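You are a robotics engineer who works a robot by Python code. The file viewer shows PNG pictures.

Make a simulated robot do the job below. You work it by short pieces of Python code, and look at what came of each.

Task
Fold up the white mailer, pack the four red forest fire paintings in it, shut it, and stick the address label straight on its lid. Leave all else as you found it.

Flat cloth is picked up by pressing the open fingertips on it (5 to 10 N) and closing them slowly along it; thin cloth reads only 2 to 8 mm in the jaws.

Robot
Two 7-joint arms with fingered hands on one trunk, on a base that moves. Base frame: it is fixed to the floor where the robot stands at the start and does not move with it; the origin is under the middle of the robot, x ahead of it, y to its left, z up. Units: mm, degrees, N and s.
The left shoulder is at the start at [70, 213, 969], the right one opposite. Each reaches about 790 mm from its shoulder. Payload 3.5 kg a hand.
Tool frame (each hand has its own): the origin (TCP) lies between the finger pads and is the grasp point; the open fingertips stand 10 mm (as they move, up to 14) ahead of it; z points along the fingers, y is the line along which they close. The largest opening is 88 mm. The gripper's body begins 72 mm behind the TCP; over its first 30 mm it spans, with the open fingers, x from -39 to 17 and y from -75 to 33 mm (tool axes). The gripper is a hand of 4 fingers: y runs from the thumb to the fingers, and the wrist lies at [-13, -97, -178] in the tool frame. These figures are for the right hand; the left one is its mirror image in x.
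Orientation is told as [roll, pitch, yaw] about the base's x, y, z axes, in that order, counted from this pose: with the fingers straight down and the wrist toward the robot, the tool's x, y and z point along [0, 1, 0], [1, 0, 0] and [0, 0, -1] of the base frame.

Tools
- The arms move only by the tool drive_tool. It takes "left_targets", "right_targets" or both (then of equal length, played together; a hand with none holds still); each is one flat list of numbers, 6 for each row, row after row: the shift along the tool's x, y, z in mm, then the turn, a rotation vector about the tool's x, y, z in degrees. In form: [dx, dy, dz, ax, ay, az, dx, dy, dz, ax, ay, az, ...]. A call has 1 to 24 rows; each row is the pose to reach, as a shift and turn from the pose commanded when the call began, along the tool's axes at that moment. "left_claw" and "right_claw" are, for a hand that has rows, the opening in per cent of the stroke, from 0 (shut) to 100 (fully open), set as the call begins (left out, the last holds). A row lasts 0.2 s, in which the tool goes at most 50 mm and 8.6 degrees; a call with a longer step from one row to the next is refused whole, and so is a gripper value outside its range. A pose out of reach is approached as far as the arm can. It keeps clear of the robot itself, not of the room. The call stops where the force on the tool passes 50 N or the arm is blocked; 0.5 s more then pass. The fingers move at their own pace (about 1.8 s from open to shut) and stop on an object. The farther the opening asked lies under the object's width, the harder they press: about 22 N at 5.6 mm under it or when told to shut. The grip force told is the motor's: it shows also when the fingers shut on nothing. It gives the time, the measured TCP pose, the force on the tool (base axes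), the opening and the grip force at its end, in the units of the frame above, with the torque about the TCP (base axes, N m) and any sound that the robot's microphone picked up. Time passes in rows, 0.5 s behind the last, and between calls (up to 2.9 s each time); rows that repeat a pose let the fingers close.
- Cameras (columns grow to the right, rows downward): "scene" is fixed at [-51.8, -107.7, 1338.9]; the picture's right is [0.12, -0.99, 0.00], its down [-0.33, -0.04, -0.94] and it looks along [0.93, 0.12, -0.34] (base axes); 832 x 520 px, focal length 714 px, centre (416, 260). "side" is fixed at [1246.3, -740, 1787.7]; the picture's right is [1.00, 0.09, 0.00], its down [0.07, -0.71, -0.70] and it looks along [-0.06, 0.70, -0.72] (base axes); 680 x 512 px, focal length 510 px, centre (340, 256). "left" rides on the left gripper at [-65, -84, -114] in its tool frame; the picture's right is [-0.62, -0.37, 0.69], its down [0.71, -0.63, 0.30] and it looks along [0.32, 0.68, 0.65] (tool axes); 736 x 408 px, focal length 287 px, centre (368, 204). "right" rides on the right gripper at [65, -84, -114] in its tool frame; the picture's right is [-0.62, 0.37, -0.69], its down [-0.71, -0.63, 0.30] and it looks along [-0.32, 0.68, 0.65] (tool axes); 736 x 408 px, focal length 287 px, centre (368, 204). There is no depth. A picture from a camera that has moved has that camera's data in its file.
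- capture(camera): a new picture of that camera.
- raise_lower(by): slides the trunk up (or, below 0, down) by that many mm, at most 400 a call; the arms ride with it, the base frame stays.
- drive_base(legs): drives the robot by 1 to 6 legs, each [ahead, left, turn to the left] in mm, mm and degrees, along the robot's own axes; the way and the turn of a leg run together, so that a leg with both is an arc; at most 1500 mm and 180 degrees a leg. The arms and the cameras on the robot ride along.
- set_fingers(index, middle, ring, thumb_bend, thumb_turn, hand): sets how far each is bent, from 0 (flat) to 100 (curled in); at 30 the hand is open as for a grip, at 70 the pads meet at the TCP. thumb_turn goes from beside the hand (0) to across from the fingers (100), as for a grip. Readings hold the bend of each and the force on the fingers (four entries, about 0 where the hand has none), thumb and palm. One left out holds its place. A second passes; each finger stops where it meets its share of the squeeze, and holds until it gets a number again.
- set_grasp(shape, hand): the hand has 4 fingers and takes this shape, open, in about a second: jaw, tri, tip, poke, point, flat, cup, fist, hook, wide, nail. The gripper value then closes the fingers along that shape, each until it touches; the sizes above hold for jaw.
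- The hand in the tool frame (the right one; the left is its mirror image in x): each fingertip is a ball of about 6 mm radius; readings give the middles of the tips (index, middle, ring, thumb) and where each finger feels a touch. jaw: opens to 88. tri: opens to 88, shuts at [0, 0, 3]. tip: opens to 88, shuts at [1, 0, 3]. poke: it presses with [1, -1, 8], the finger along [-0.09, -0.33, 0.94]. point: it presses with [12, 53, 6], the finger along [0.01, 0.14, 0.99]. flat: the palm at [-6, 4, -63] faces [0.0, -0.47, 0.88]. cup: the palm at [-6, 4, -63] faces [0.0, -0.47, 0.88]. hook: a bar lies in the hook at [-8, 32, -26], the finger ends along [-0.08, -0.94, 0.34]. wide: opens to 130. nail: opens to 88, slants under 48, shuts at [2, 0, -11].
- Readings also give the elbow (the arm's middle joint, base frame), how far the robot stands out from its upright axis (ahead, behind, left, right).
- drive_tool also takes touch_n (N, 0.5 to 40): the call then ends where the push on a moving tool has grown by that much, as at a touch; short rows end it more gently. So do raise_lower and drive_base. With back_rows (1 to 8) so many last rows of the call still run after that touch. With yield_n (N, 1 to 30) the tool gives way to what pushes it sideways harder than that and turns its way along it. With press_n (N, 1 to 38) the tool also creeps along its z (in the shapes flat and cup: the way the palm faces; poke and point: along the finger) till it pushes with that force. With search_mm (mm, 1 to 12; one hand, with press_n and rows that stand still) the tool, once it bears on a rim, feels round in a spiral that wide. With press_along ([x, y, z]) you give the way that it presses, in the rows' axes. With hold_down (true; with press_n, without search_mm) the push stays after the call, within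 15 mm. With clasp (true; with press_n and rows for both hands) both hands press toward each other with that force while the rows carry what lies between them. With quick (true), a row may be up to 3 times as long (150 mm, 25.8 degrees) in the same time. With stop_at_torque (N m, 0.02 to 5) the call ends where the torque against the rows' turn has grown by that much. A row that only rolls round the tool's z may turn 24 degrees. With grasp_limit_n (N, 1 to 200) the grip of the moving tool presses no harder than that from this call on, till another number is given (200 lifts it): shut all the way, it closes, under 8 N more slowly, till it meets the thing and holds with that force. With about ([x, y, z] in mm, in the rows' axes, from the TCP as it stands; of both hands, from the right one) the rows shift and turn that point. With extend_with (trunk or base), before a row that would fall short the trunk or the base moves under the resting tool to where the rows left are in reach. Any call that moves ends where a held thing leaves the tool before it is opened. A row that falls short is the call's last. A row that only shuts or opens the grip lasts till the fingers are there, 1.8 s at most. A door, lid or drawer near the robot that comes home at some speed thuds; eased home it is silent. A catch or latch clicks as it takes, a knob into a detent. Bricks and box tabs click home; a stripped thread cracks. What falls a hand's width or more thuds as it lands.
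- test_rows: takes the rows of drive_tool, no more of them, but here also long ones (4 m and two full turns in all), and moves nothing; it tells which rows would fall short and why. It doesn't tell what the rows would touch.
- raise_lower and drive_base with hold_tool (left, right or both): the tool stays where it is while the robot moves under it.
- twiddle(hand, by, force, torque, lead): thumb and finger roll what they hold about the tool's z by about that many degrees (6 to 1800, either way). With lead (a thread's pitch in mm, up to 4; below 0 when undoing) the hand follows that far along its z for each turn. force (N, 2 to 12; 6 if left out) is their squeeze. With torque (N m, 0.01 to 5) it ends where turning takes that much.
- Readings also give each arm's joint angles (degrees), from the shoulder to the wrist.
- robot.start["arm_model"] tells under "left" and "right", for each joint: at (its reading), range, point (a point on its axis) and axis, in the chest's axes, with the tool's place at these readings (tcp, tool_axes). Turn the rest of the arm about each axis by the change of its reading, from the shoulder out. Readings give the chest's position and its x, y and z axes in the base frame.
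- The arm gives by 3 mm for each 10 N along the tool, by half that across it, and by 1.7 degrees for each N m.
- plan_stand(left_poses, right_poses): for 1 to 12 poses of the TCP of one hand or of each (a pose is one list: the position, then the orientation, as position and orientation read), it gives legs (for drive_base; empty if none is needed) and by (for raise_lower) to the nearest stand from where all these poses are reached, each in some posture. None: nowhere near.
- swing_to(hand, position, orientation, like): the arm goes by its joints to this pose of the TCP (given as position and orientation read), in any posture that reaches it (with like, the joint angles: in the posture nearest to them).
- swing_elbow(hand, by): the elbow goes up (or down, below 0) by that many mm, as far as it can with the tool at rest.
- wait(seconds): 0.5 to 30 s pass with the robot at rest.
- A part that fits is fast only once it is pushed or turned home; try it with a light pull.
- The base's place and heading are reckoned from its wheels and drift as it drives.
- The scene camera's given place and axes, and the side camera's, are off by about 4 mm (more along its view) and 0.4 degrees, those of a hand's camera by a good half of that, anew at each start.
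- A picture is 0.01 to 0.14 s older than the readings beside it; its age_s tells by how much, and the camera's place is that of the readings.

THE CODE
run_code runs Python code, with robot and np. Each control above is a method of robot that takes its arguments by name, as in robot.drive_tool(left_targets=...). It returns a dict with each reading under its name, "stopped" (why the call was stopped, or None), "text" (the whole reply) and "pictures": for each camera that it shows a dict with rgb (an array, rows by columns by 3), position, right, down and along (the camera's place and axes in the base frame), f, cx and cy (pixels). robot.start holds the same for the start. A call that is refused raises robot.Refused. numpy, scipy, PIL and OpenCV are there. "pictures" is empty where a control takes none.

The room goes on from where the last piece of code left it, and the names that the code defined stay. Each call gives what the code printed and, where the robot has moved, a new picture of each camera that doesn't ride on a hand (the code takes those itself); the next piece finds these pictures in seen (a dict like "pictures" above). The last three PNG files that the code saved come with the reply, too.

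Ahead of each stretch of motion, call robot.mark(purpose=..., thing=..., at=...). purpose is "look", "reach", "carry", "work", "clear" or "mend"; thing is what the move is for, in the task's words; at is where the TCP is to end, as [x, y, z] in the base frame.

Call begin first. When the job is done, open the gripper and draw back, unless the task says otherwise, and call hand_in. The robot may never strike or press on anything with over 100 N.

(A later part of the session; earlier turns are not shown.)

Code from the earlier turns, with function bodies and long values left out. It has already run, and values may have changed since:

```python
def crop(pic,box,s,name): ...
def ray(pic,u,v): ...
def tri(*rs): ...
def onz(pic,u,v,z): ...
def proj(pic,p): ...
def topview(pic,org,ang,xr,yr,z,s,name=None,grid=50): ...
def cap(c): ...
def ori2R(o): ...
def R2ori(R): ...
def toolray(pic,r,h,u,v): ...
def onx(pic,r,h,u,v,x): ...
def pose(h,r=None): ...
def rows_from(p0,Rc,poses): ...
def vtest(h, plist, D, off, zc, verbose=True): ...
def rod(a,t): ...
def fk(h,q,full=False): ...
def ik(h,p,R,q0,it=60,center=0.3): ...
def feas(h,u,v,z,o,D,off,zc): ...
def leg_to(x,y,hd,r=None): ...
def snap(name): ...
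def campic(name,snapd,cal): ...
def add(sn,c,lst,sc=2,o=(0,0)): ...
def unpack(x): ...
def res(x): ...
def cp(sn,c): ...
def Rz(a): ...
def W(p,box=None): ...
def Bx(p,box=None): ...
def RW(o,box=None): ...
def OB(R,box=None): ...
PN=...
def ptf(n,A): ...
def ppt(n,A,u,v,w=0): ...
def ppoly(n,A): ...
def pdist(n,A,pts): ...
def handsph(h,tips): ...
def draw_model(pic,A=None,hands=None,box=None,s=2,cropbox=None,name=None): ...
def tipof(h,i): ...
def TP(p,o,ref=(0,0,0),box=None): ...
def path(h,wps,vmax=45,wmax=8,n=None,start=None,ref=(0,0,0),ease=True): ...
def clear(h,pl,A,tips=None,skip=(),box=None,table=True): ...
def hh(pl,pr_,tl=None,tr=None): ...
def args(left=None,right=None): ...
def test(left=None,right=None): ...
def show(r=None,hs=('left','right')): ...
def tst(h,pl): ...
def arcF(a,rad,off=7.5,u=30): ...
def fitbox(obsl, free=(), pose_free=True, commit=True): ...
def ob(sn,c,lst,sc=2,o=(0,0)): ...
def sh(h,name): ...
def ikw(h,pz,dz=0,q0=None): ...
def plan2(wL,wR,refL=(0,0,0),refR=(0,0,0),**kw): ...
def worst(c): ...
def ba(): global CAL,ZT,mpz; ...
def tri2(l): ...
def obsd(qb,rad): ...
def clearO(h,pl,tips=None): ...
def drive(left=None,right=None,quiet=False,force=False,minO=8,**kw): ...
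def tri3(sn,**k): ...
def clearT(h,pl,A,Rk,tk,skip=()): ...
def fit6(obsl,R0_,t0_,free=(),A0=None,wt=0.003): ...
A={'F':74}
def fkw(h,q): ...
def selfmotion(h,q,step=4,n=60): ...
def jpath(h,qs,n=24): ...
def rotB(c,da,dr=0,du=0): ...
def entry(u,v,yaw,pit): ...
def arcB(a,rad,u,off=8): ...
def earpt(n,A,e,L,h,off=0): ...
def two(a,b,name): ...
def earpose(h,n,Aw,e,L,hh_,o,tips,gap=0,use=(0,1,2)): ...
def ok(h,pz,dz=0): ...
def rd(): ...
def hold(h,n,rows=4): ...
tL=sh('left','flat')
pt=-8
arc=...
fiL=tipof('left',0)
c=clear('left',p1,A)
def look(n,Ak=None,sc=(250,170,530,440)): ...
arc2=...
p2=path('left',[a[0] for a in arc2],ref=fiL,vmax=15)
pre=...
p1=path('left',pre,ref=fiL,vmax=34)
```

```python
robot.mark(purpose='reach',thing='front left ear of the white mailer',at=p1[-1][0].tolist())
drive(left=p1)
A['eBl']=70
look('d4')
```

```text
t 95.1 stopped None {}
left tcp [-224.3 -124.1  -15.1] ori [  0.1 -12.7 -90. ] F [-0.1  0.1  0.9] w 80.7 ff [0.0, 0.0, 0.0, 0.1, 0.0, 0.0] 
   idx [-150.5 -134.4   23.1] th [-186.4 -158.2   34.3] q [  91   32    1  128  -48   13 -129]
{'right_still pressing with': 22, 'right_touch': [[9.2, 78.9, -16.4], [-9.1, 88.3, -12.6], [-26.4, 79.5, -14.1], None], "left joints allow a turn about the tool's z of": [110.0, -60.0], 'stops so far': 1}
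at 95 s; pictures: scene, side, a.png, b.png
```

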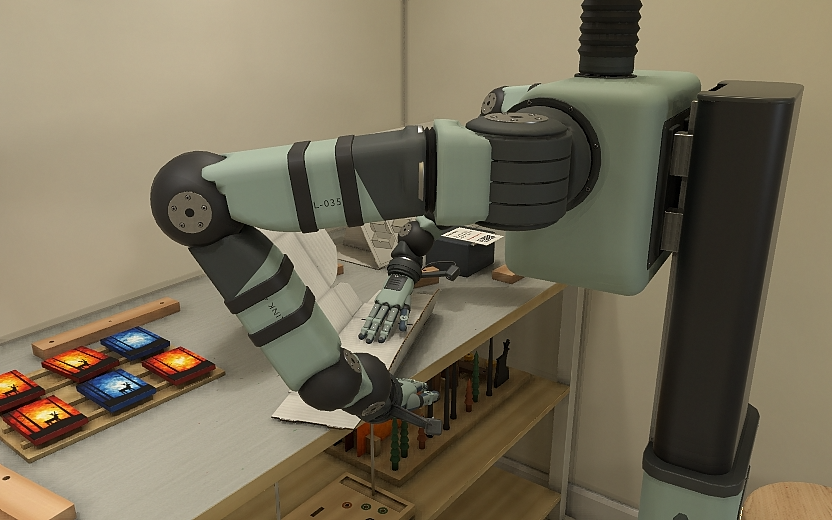

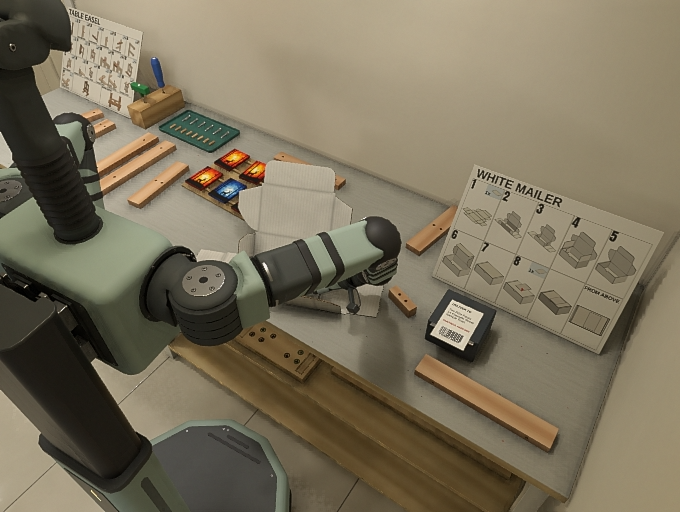

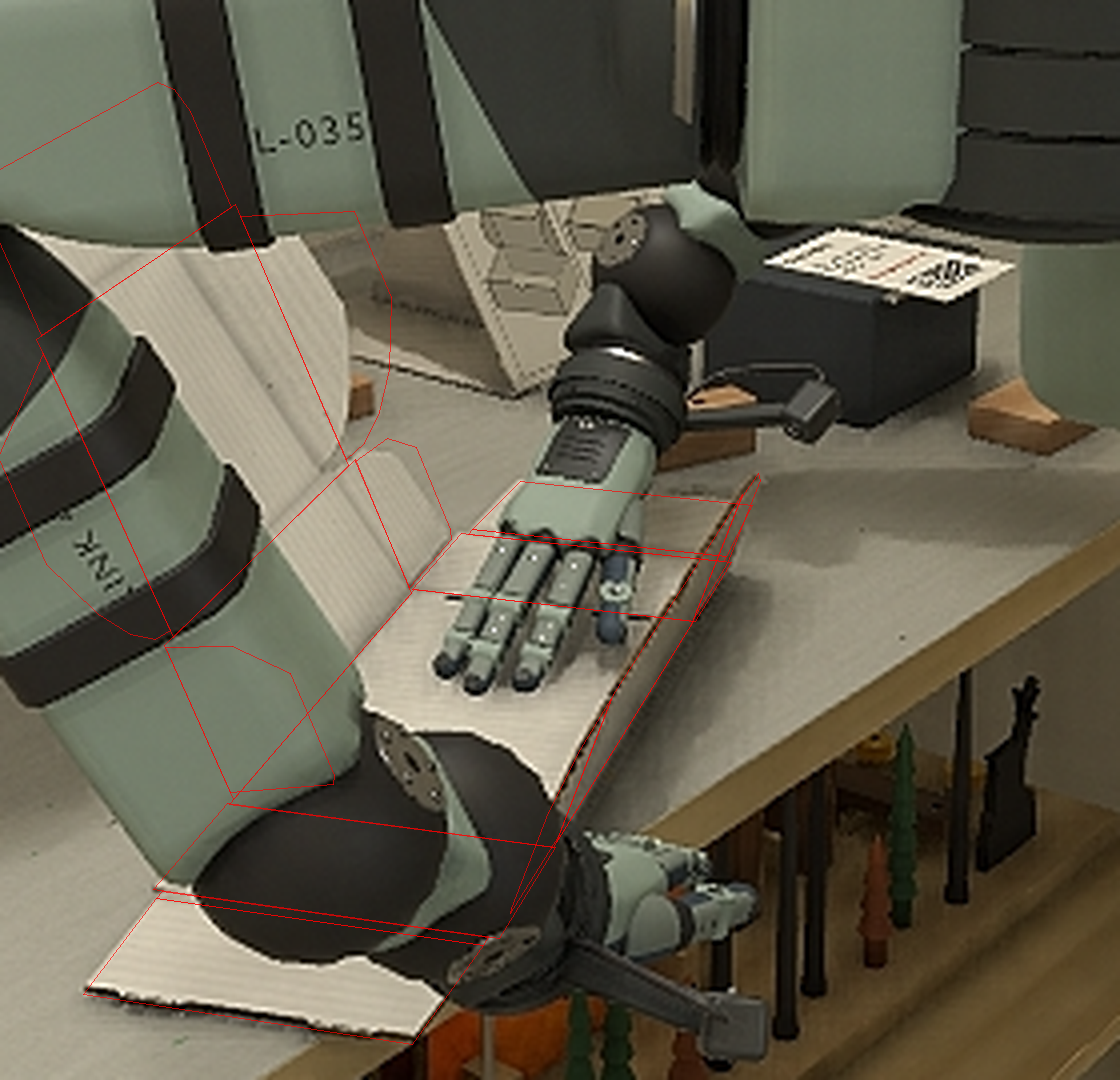

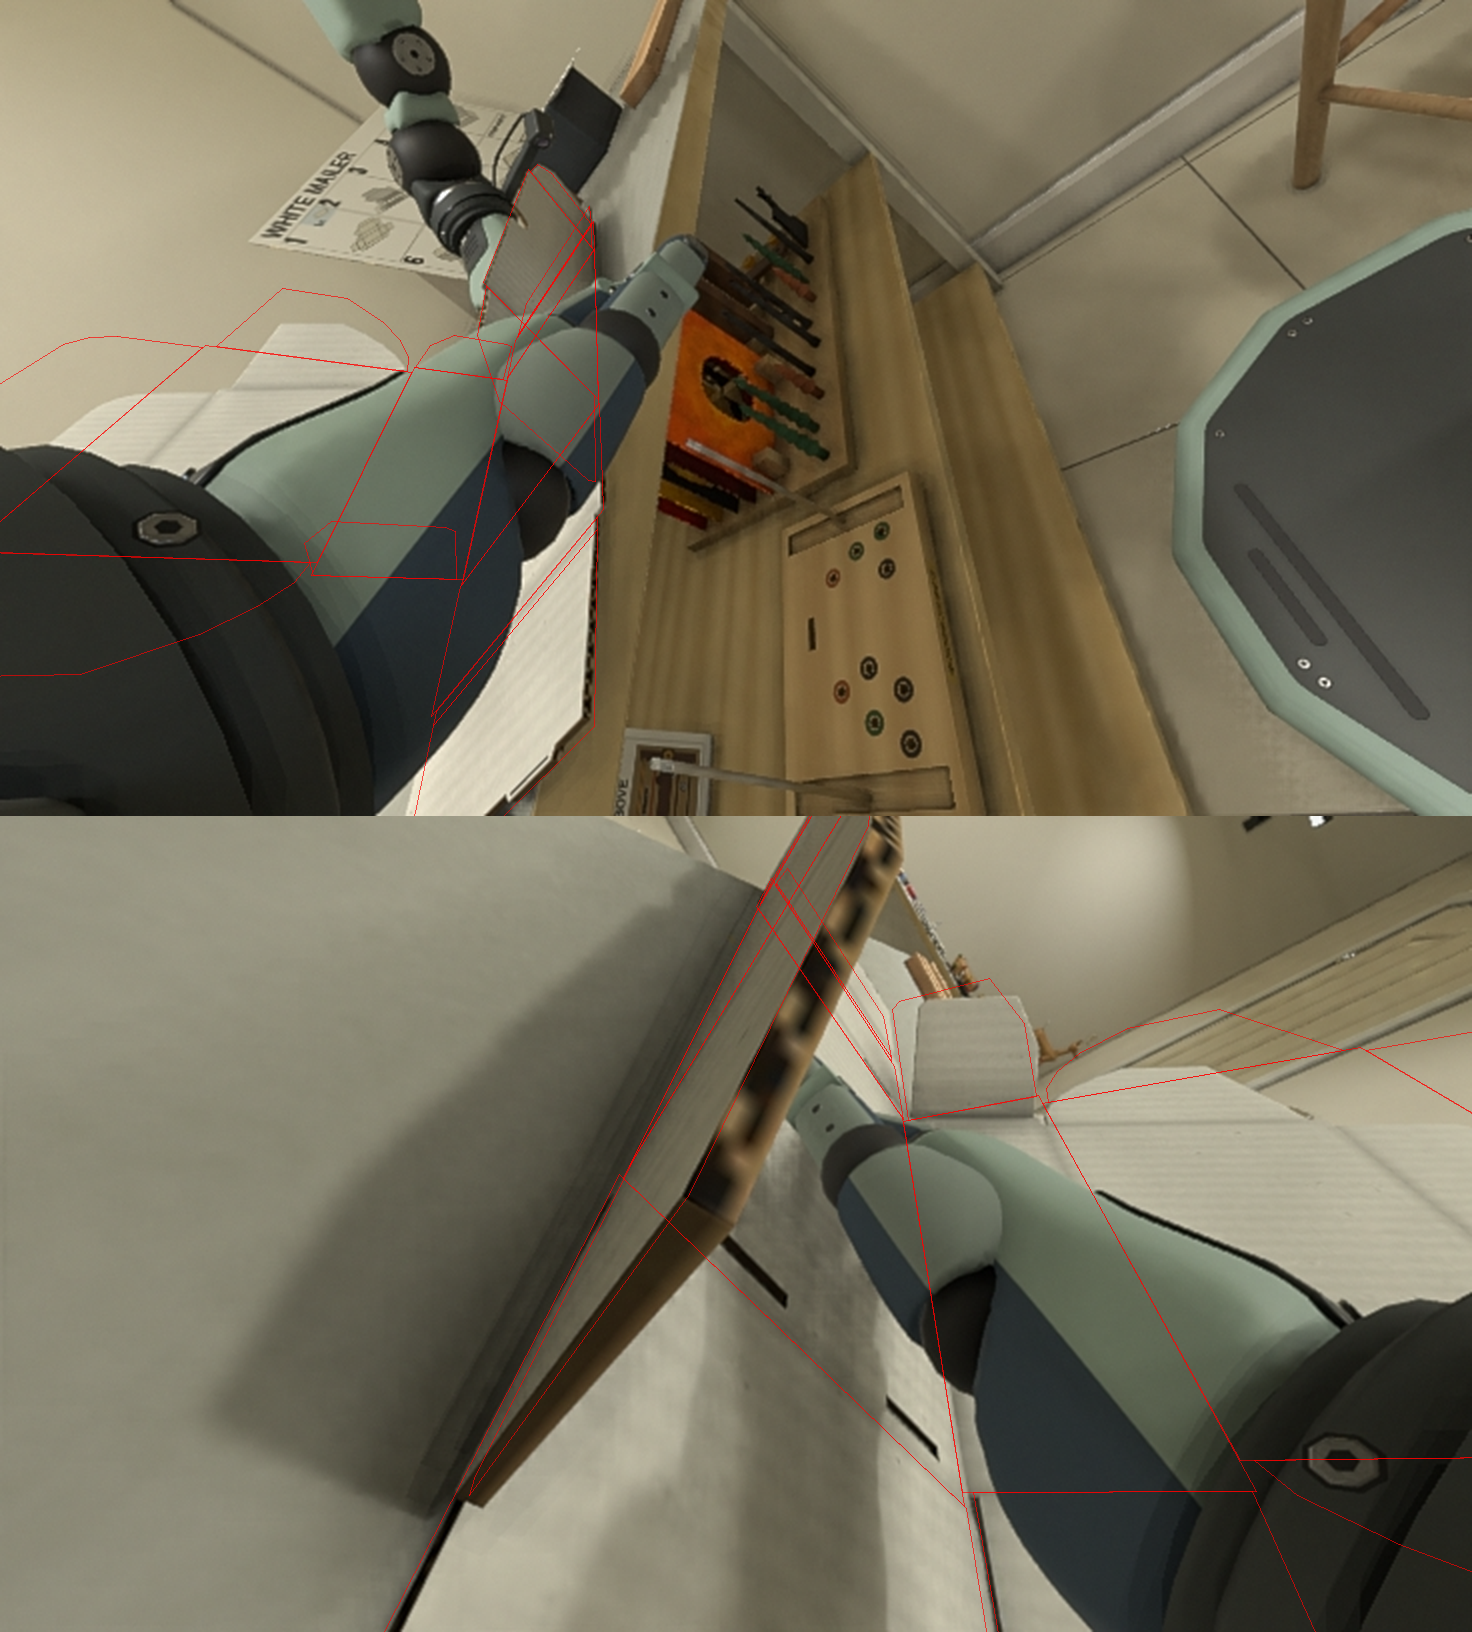

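```python
A.update(B=58,eBl=70)
o=ob('d4','scene',[('il',-252.5,61,85,989),('il',-252.5,-61,418,1037),('lid',97,136,322,472),('wr',158,194,349,310)],4,(250,170))
o+=ob('d4','right',[('eBl',-168,118,1018,182),('eBl',-168,74,920,189),('lid',-97,136,1045,306),('wl',-158,194,1212,252)],2)
o+=ob('d4','left',[('lid',97,266,225,392),('wr',158,238,282,324),('wr',158,194,345,325),('eFr',143,-132,540,165)],2)
fitbox(o,free=('B','lid','F','wr','eBl'),pose_free=False)
look('d4')
```

```text
box in BOX0 [-58.6   7.5   0. ] 17.56 {'B': np.float64(58.4), 'lid': np.float64(-3.4), 'F': np.float64(68.3), 'wr': np.float64(26.9), 'eBl': np.float64(85.2)} res [ -0.5   0.7  -1.4   1.3   1.9   0.2  -0.9  -1.3   0.4  -0.6   1.7  -0.2  -2.3  -0.4 -46.2  -0.8  -2.3  -0.1  -0.1   0.8  -0.8  -0.3  -0.6  -1. ]
at 95 s; pictures: a.png, b.png
```

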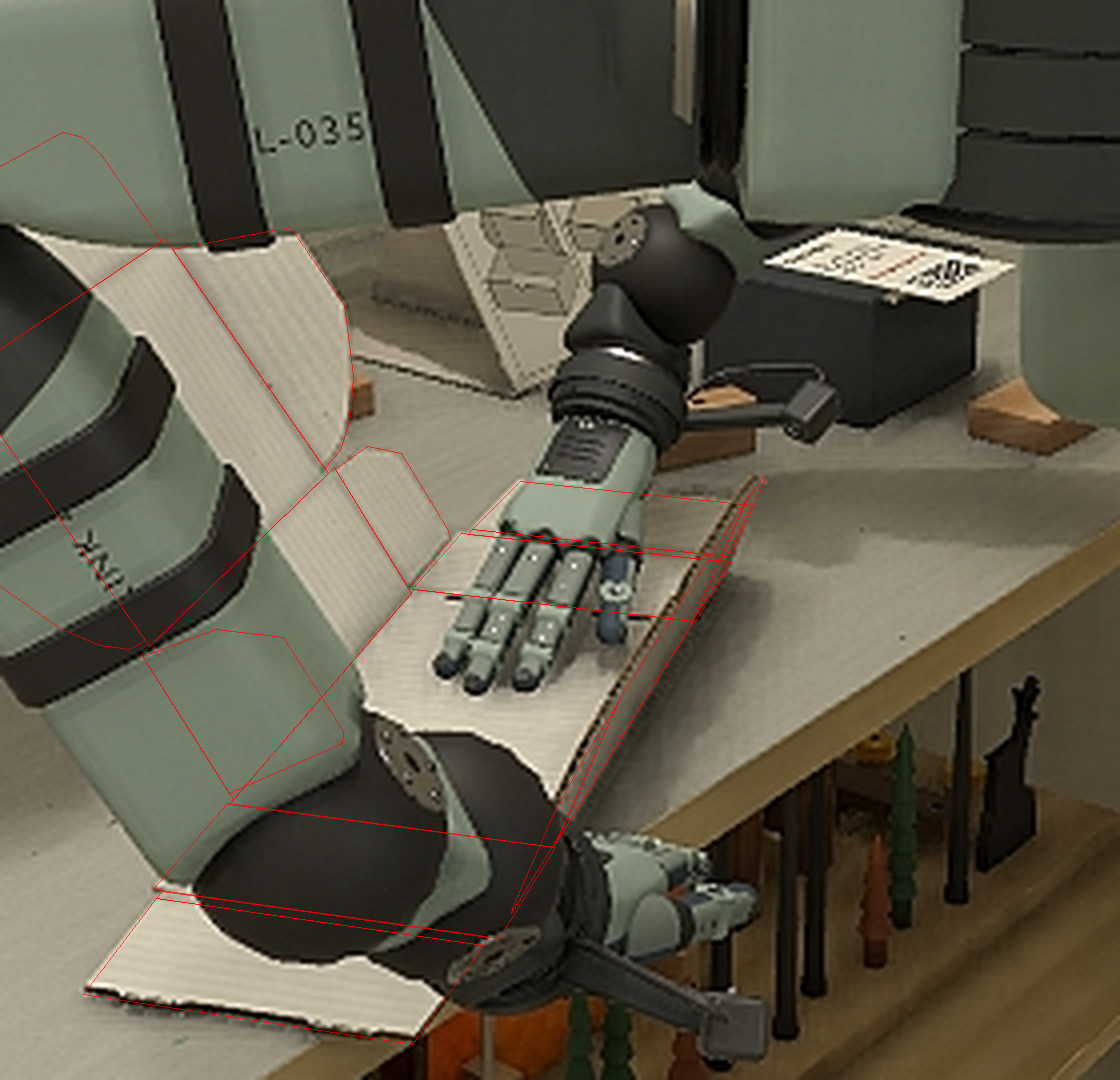

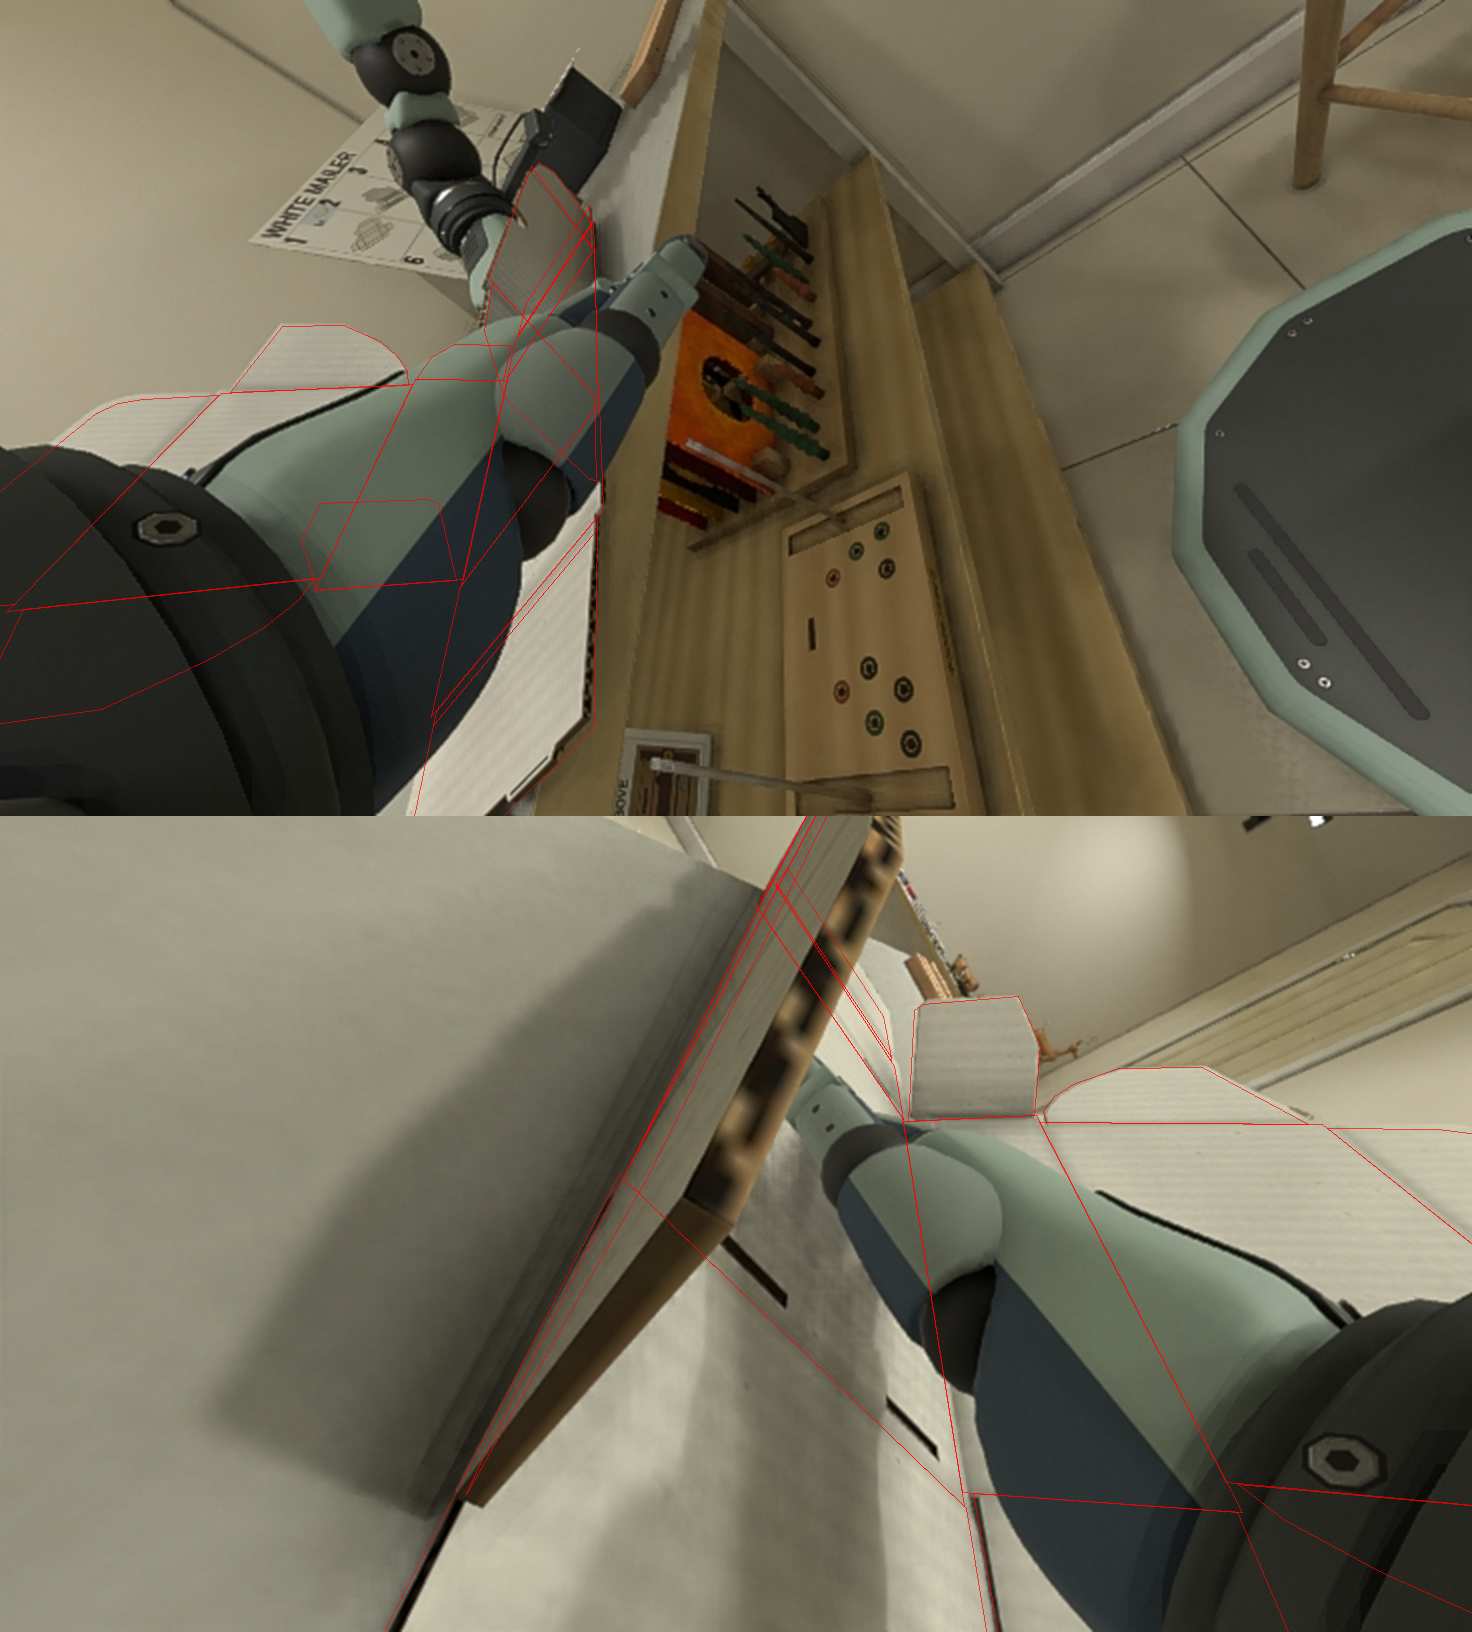

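```python
A['F']=70
arc3=[earpose('left','eFl',dict(A,F=b),e,L,26,(0,p_,yw),tL) for e,b,L,yw,p_ in((0,72,44,-90,-13),(25,76,41,-91,-12),(50,77,37,-94,-11),(75,76,37,-97,-10),(100,74,42,-100,-9),(124,72,49,-103,-8))]
for pz,Ak in arc3: print(Bx(pz[0]+pz[1]@fiL).round(),clear('left',[pz],Ak,skip=('idxT','midT','ringT')))
p2=path('left',[a[0] for a in arc3],ref=fiL,vmax=15);print(len(p2),tst('left',p2))
robot.mark(purpose='work',thing='fold the front left ear in',at=p2[-1][0].tolist())
drive(left=p2)
look('d5',arc3[-1][1])
```

```text
[-152. -119.   21.] [(-3, 'ring', 'eFl')]
[-150. -100.   26.] [(3, 'ring', 'eFl')]
[-142.  -85.   29.] [(6, 'ring', 'eFl')]
[-132.  -68.   33.] [(9, 'ring', 'eFl')]
[-118.  -51.   38.] [(10, 'mid', 'eFl')]
[-95. -43.  39.] [(10, 'mid', 'eFl')]
11 every row is in reach
t 97.8 stopped None {}
left tcp [-164.8  -17.6   12.1] ori [   0.    -8.3 -103. ] F [-0.3 -0.3  1.1] w 80.7 ff [0.1, 0.6, 0.0, 0.0, 0.1, 0.0] 
   idx [-92.4 -44.9  44.6] th [-131.9  -60.2   58.5] q [ 106   17    6  110  -34   -5 -101]
{'left_touch': [None, [6.2, 96.5, -15.2], None, None], 'right_still pressing with': 22, 'right_touch': [[9.9, 79.8, -16.4], [-9.2, 88.5, -13.9], None, None], "left joints allow a turn about the tool's z of": [110.0, -70.0], 'stops so far': 1}
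at 98 s; pictures: scene, side, a.png, b.png
```

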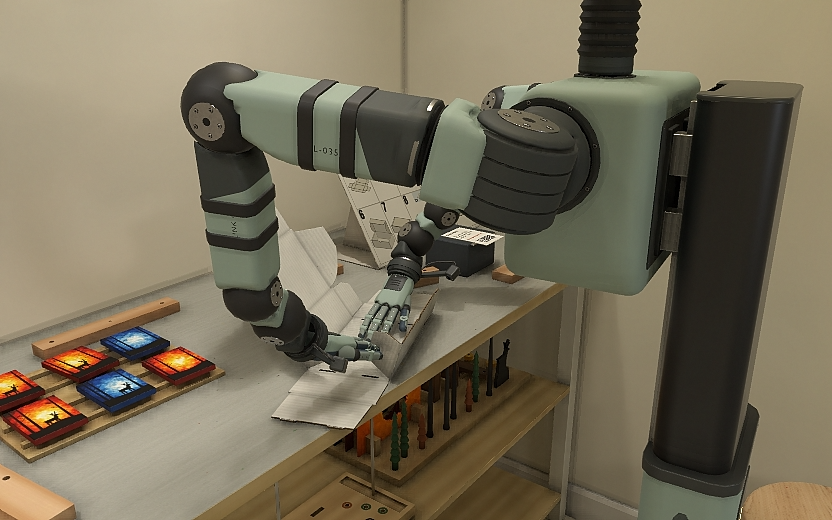

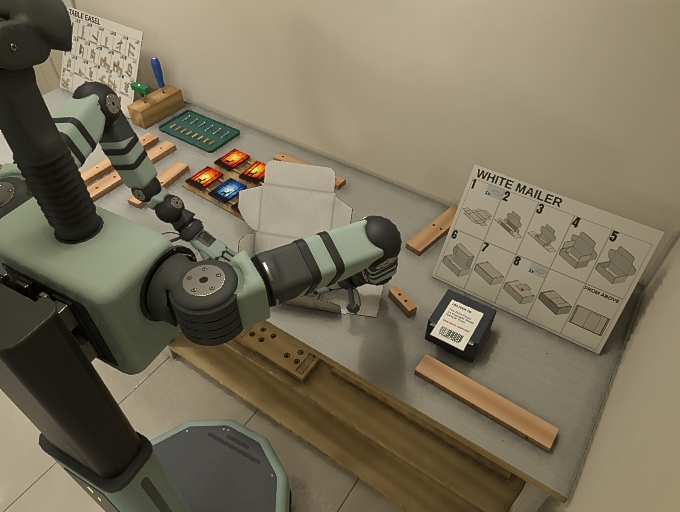

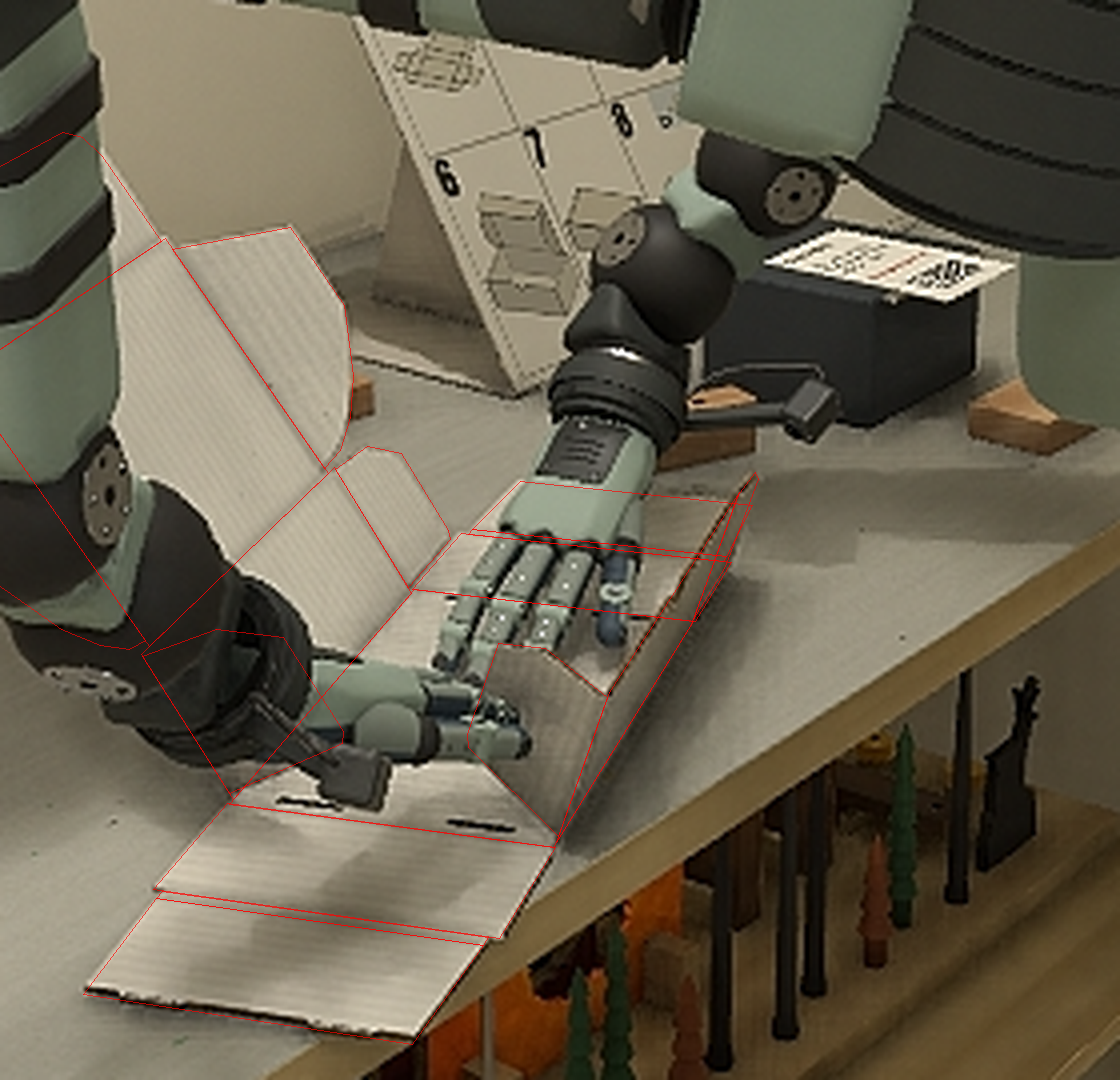

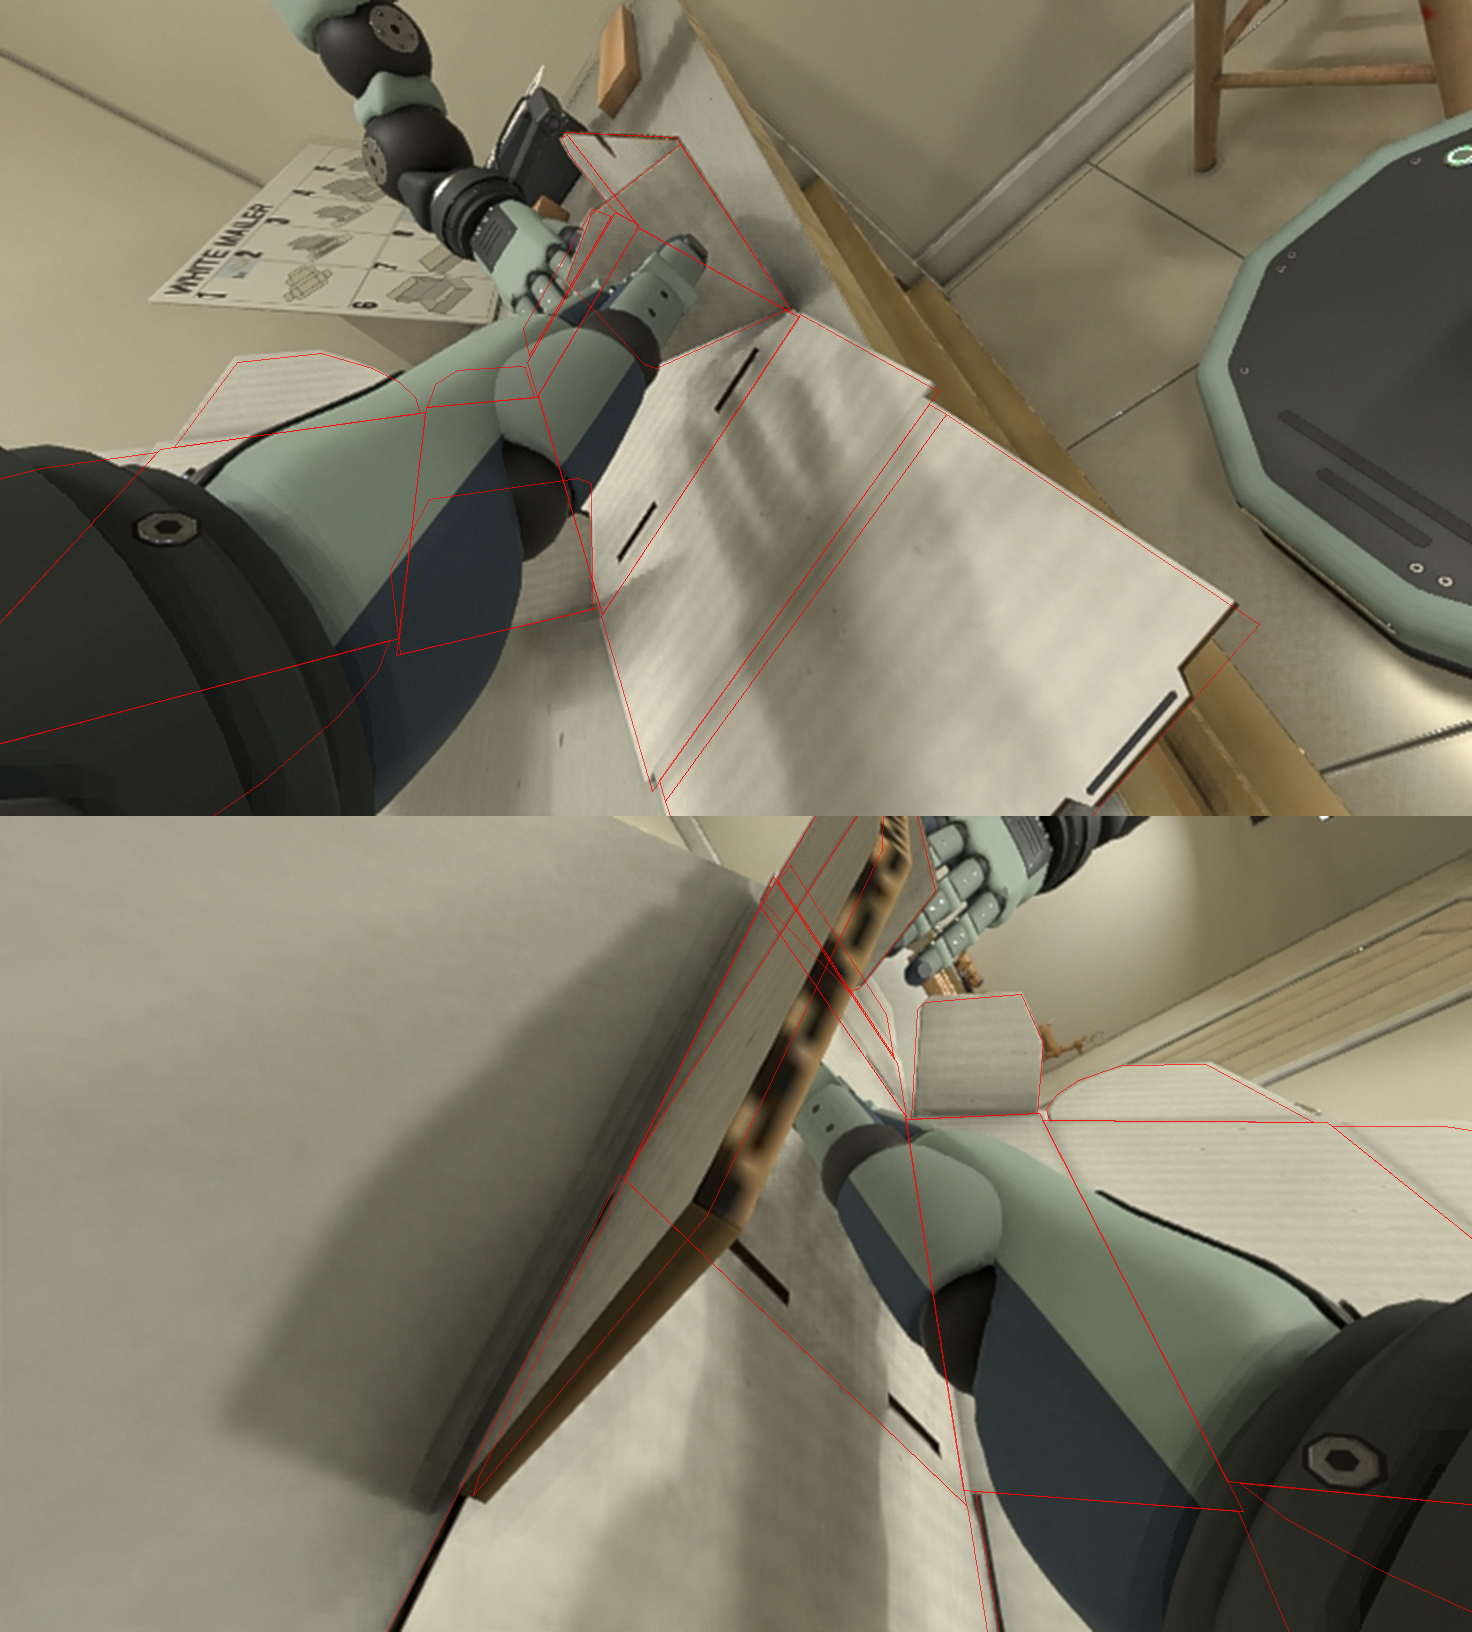

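```python
PN['ir']=PN['ir'][:3]+([(185,-64),(250.5,-61),(250.5,61),(185,64)],);PN['il']=PN['il'][:3]+([(-185,-64),(-250.5,-61),(-250.5,61),(-185,64)],)
A.update(F=71,eFl=75)
oL=(0,-14,-98)
pre=[TP((-125,-35,44),(0,-9,-100),fiL),TP((-160,5,44),(0,-10,-98),fiL),TP((-160,80,36),(0,-13,-98),fiL),TP((-135,112,30),oL,fiL),TP(arcB(58,45,-93,17),oL,fiL)]
p1=path('left',pre,ref=fiL,vmax=34)
print(len(p1),tst('left',p1),clear('left',p1,A),min(clearO('left',p1)))
angs=(60,70,80,88)
push=[TP(arcB(a,45,-93,7),oL,fiL) for a in angs]
print(clear('left',push,[dict(A,B=a) for a in angs],skip=('idxT',)))
```

```text
9 every row is in reach [(-6, 'idx', 'eFl'), (1, 'midT', 'eFl'), (27, 'midT', 'eBl'), (33, 'midT', 'eBl'), (33, 'midT', 'ol'), (30, 'midT', 'table'), (26, 'midT', 'table'), (14, 'idxT', 'B'), (7, 'idx', 'eBl')] (34, 'ring', 'rack')
[(-3, 'idx', 'B'), (-2, 'idx', 'B'), (-1, 'idx', 'B'), (0, 'idx', 'B')]
at 98 s; pictures: scene, side
```

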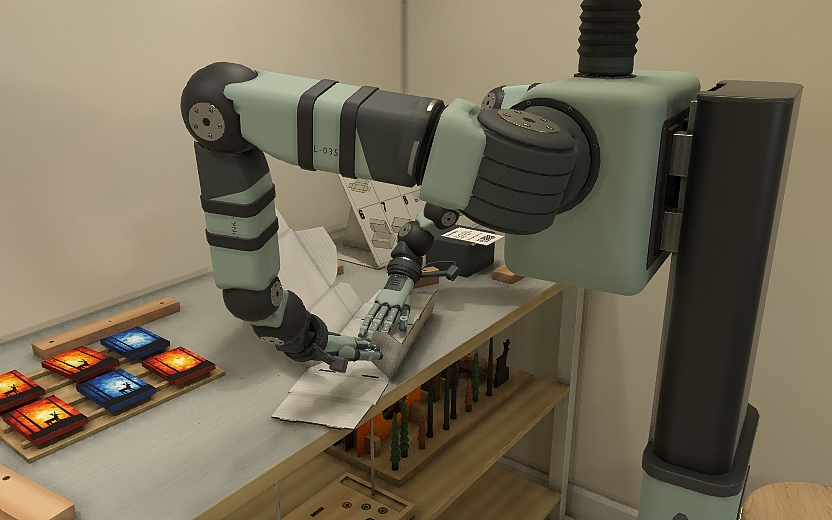

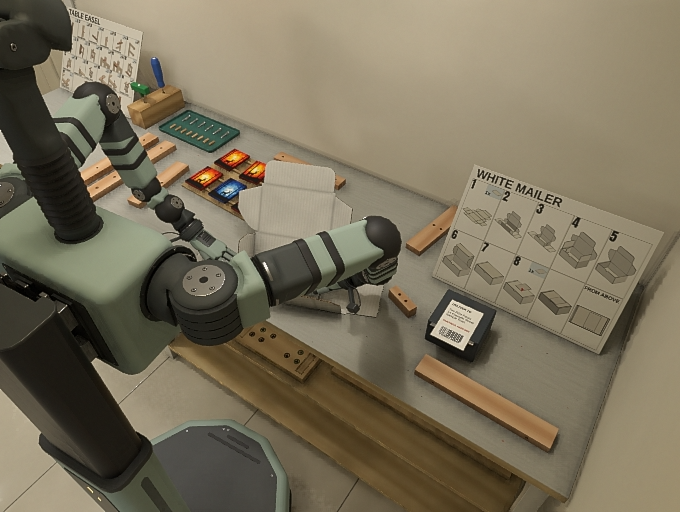

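```python
robot.mark(purpose='reach',thing='back wall of the white mailer',at=p1[-1][0].tolist())
drive(left=p1,quiet=True)
p2=path('left',push,ref=fiL,vmax=9)
p3=path('left',[TP(arcB(a,45,-93,7),oL,fiL) for a in (80,70,62)],ref=fiL,vmax=5,start=p2[-1])
p4=path('left',[TP((-125,103,34),oL,fiL),TP((-175,70,42),(0,-12,-96),fiL)],ref=fiL,vmax=34,start=p3[-1])
print(len(p2),len(p3),len(p4))
robot.mark(purpose='work',thing='stand the back wall up',at=p2[-1][0].tolist())
drive(left=p2+p3+p4)
A['B']=69
look('d6')
```

```text
6 6 4
t 103.8 stopped None {}
left tcp [-246.4   87.    10.3] ori [ -0.  -11.9 -96.2] F [ 0.6 -0.7 -0.2] w 0.0 ff [0.0, 0.0, 0.1, 0.1, 0.1, 0.1] 
   idx [-173.6   68.8   47.5] th [-211.7   49.1   59.2] q [102  31   4  89 -40 -24 -96]
{'right_still pressing with': 22, 'right_touch': [[9.8, 79.8, -16.3], [-9.4, 89.0, -14.1], None, None], "left joints allow a turn about the tool's z of": [130.0, -330.0], 'stops so far': 1}
at 104 s; pictures: scene, side, a.png, b.png
```

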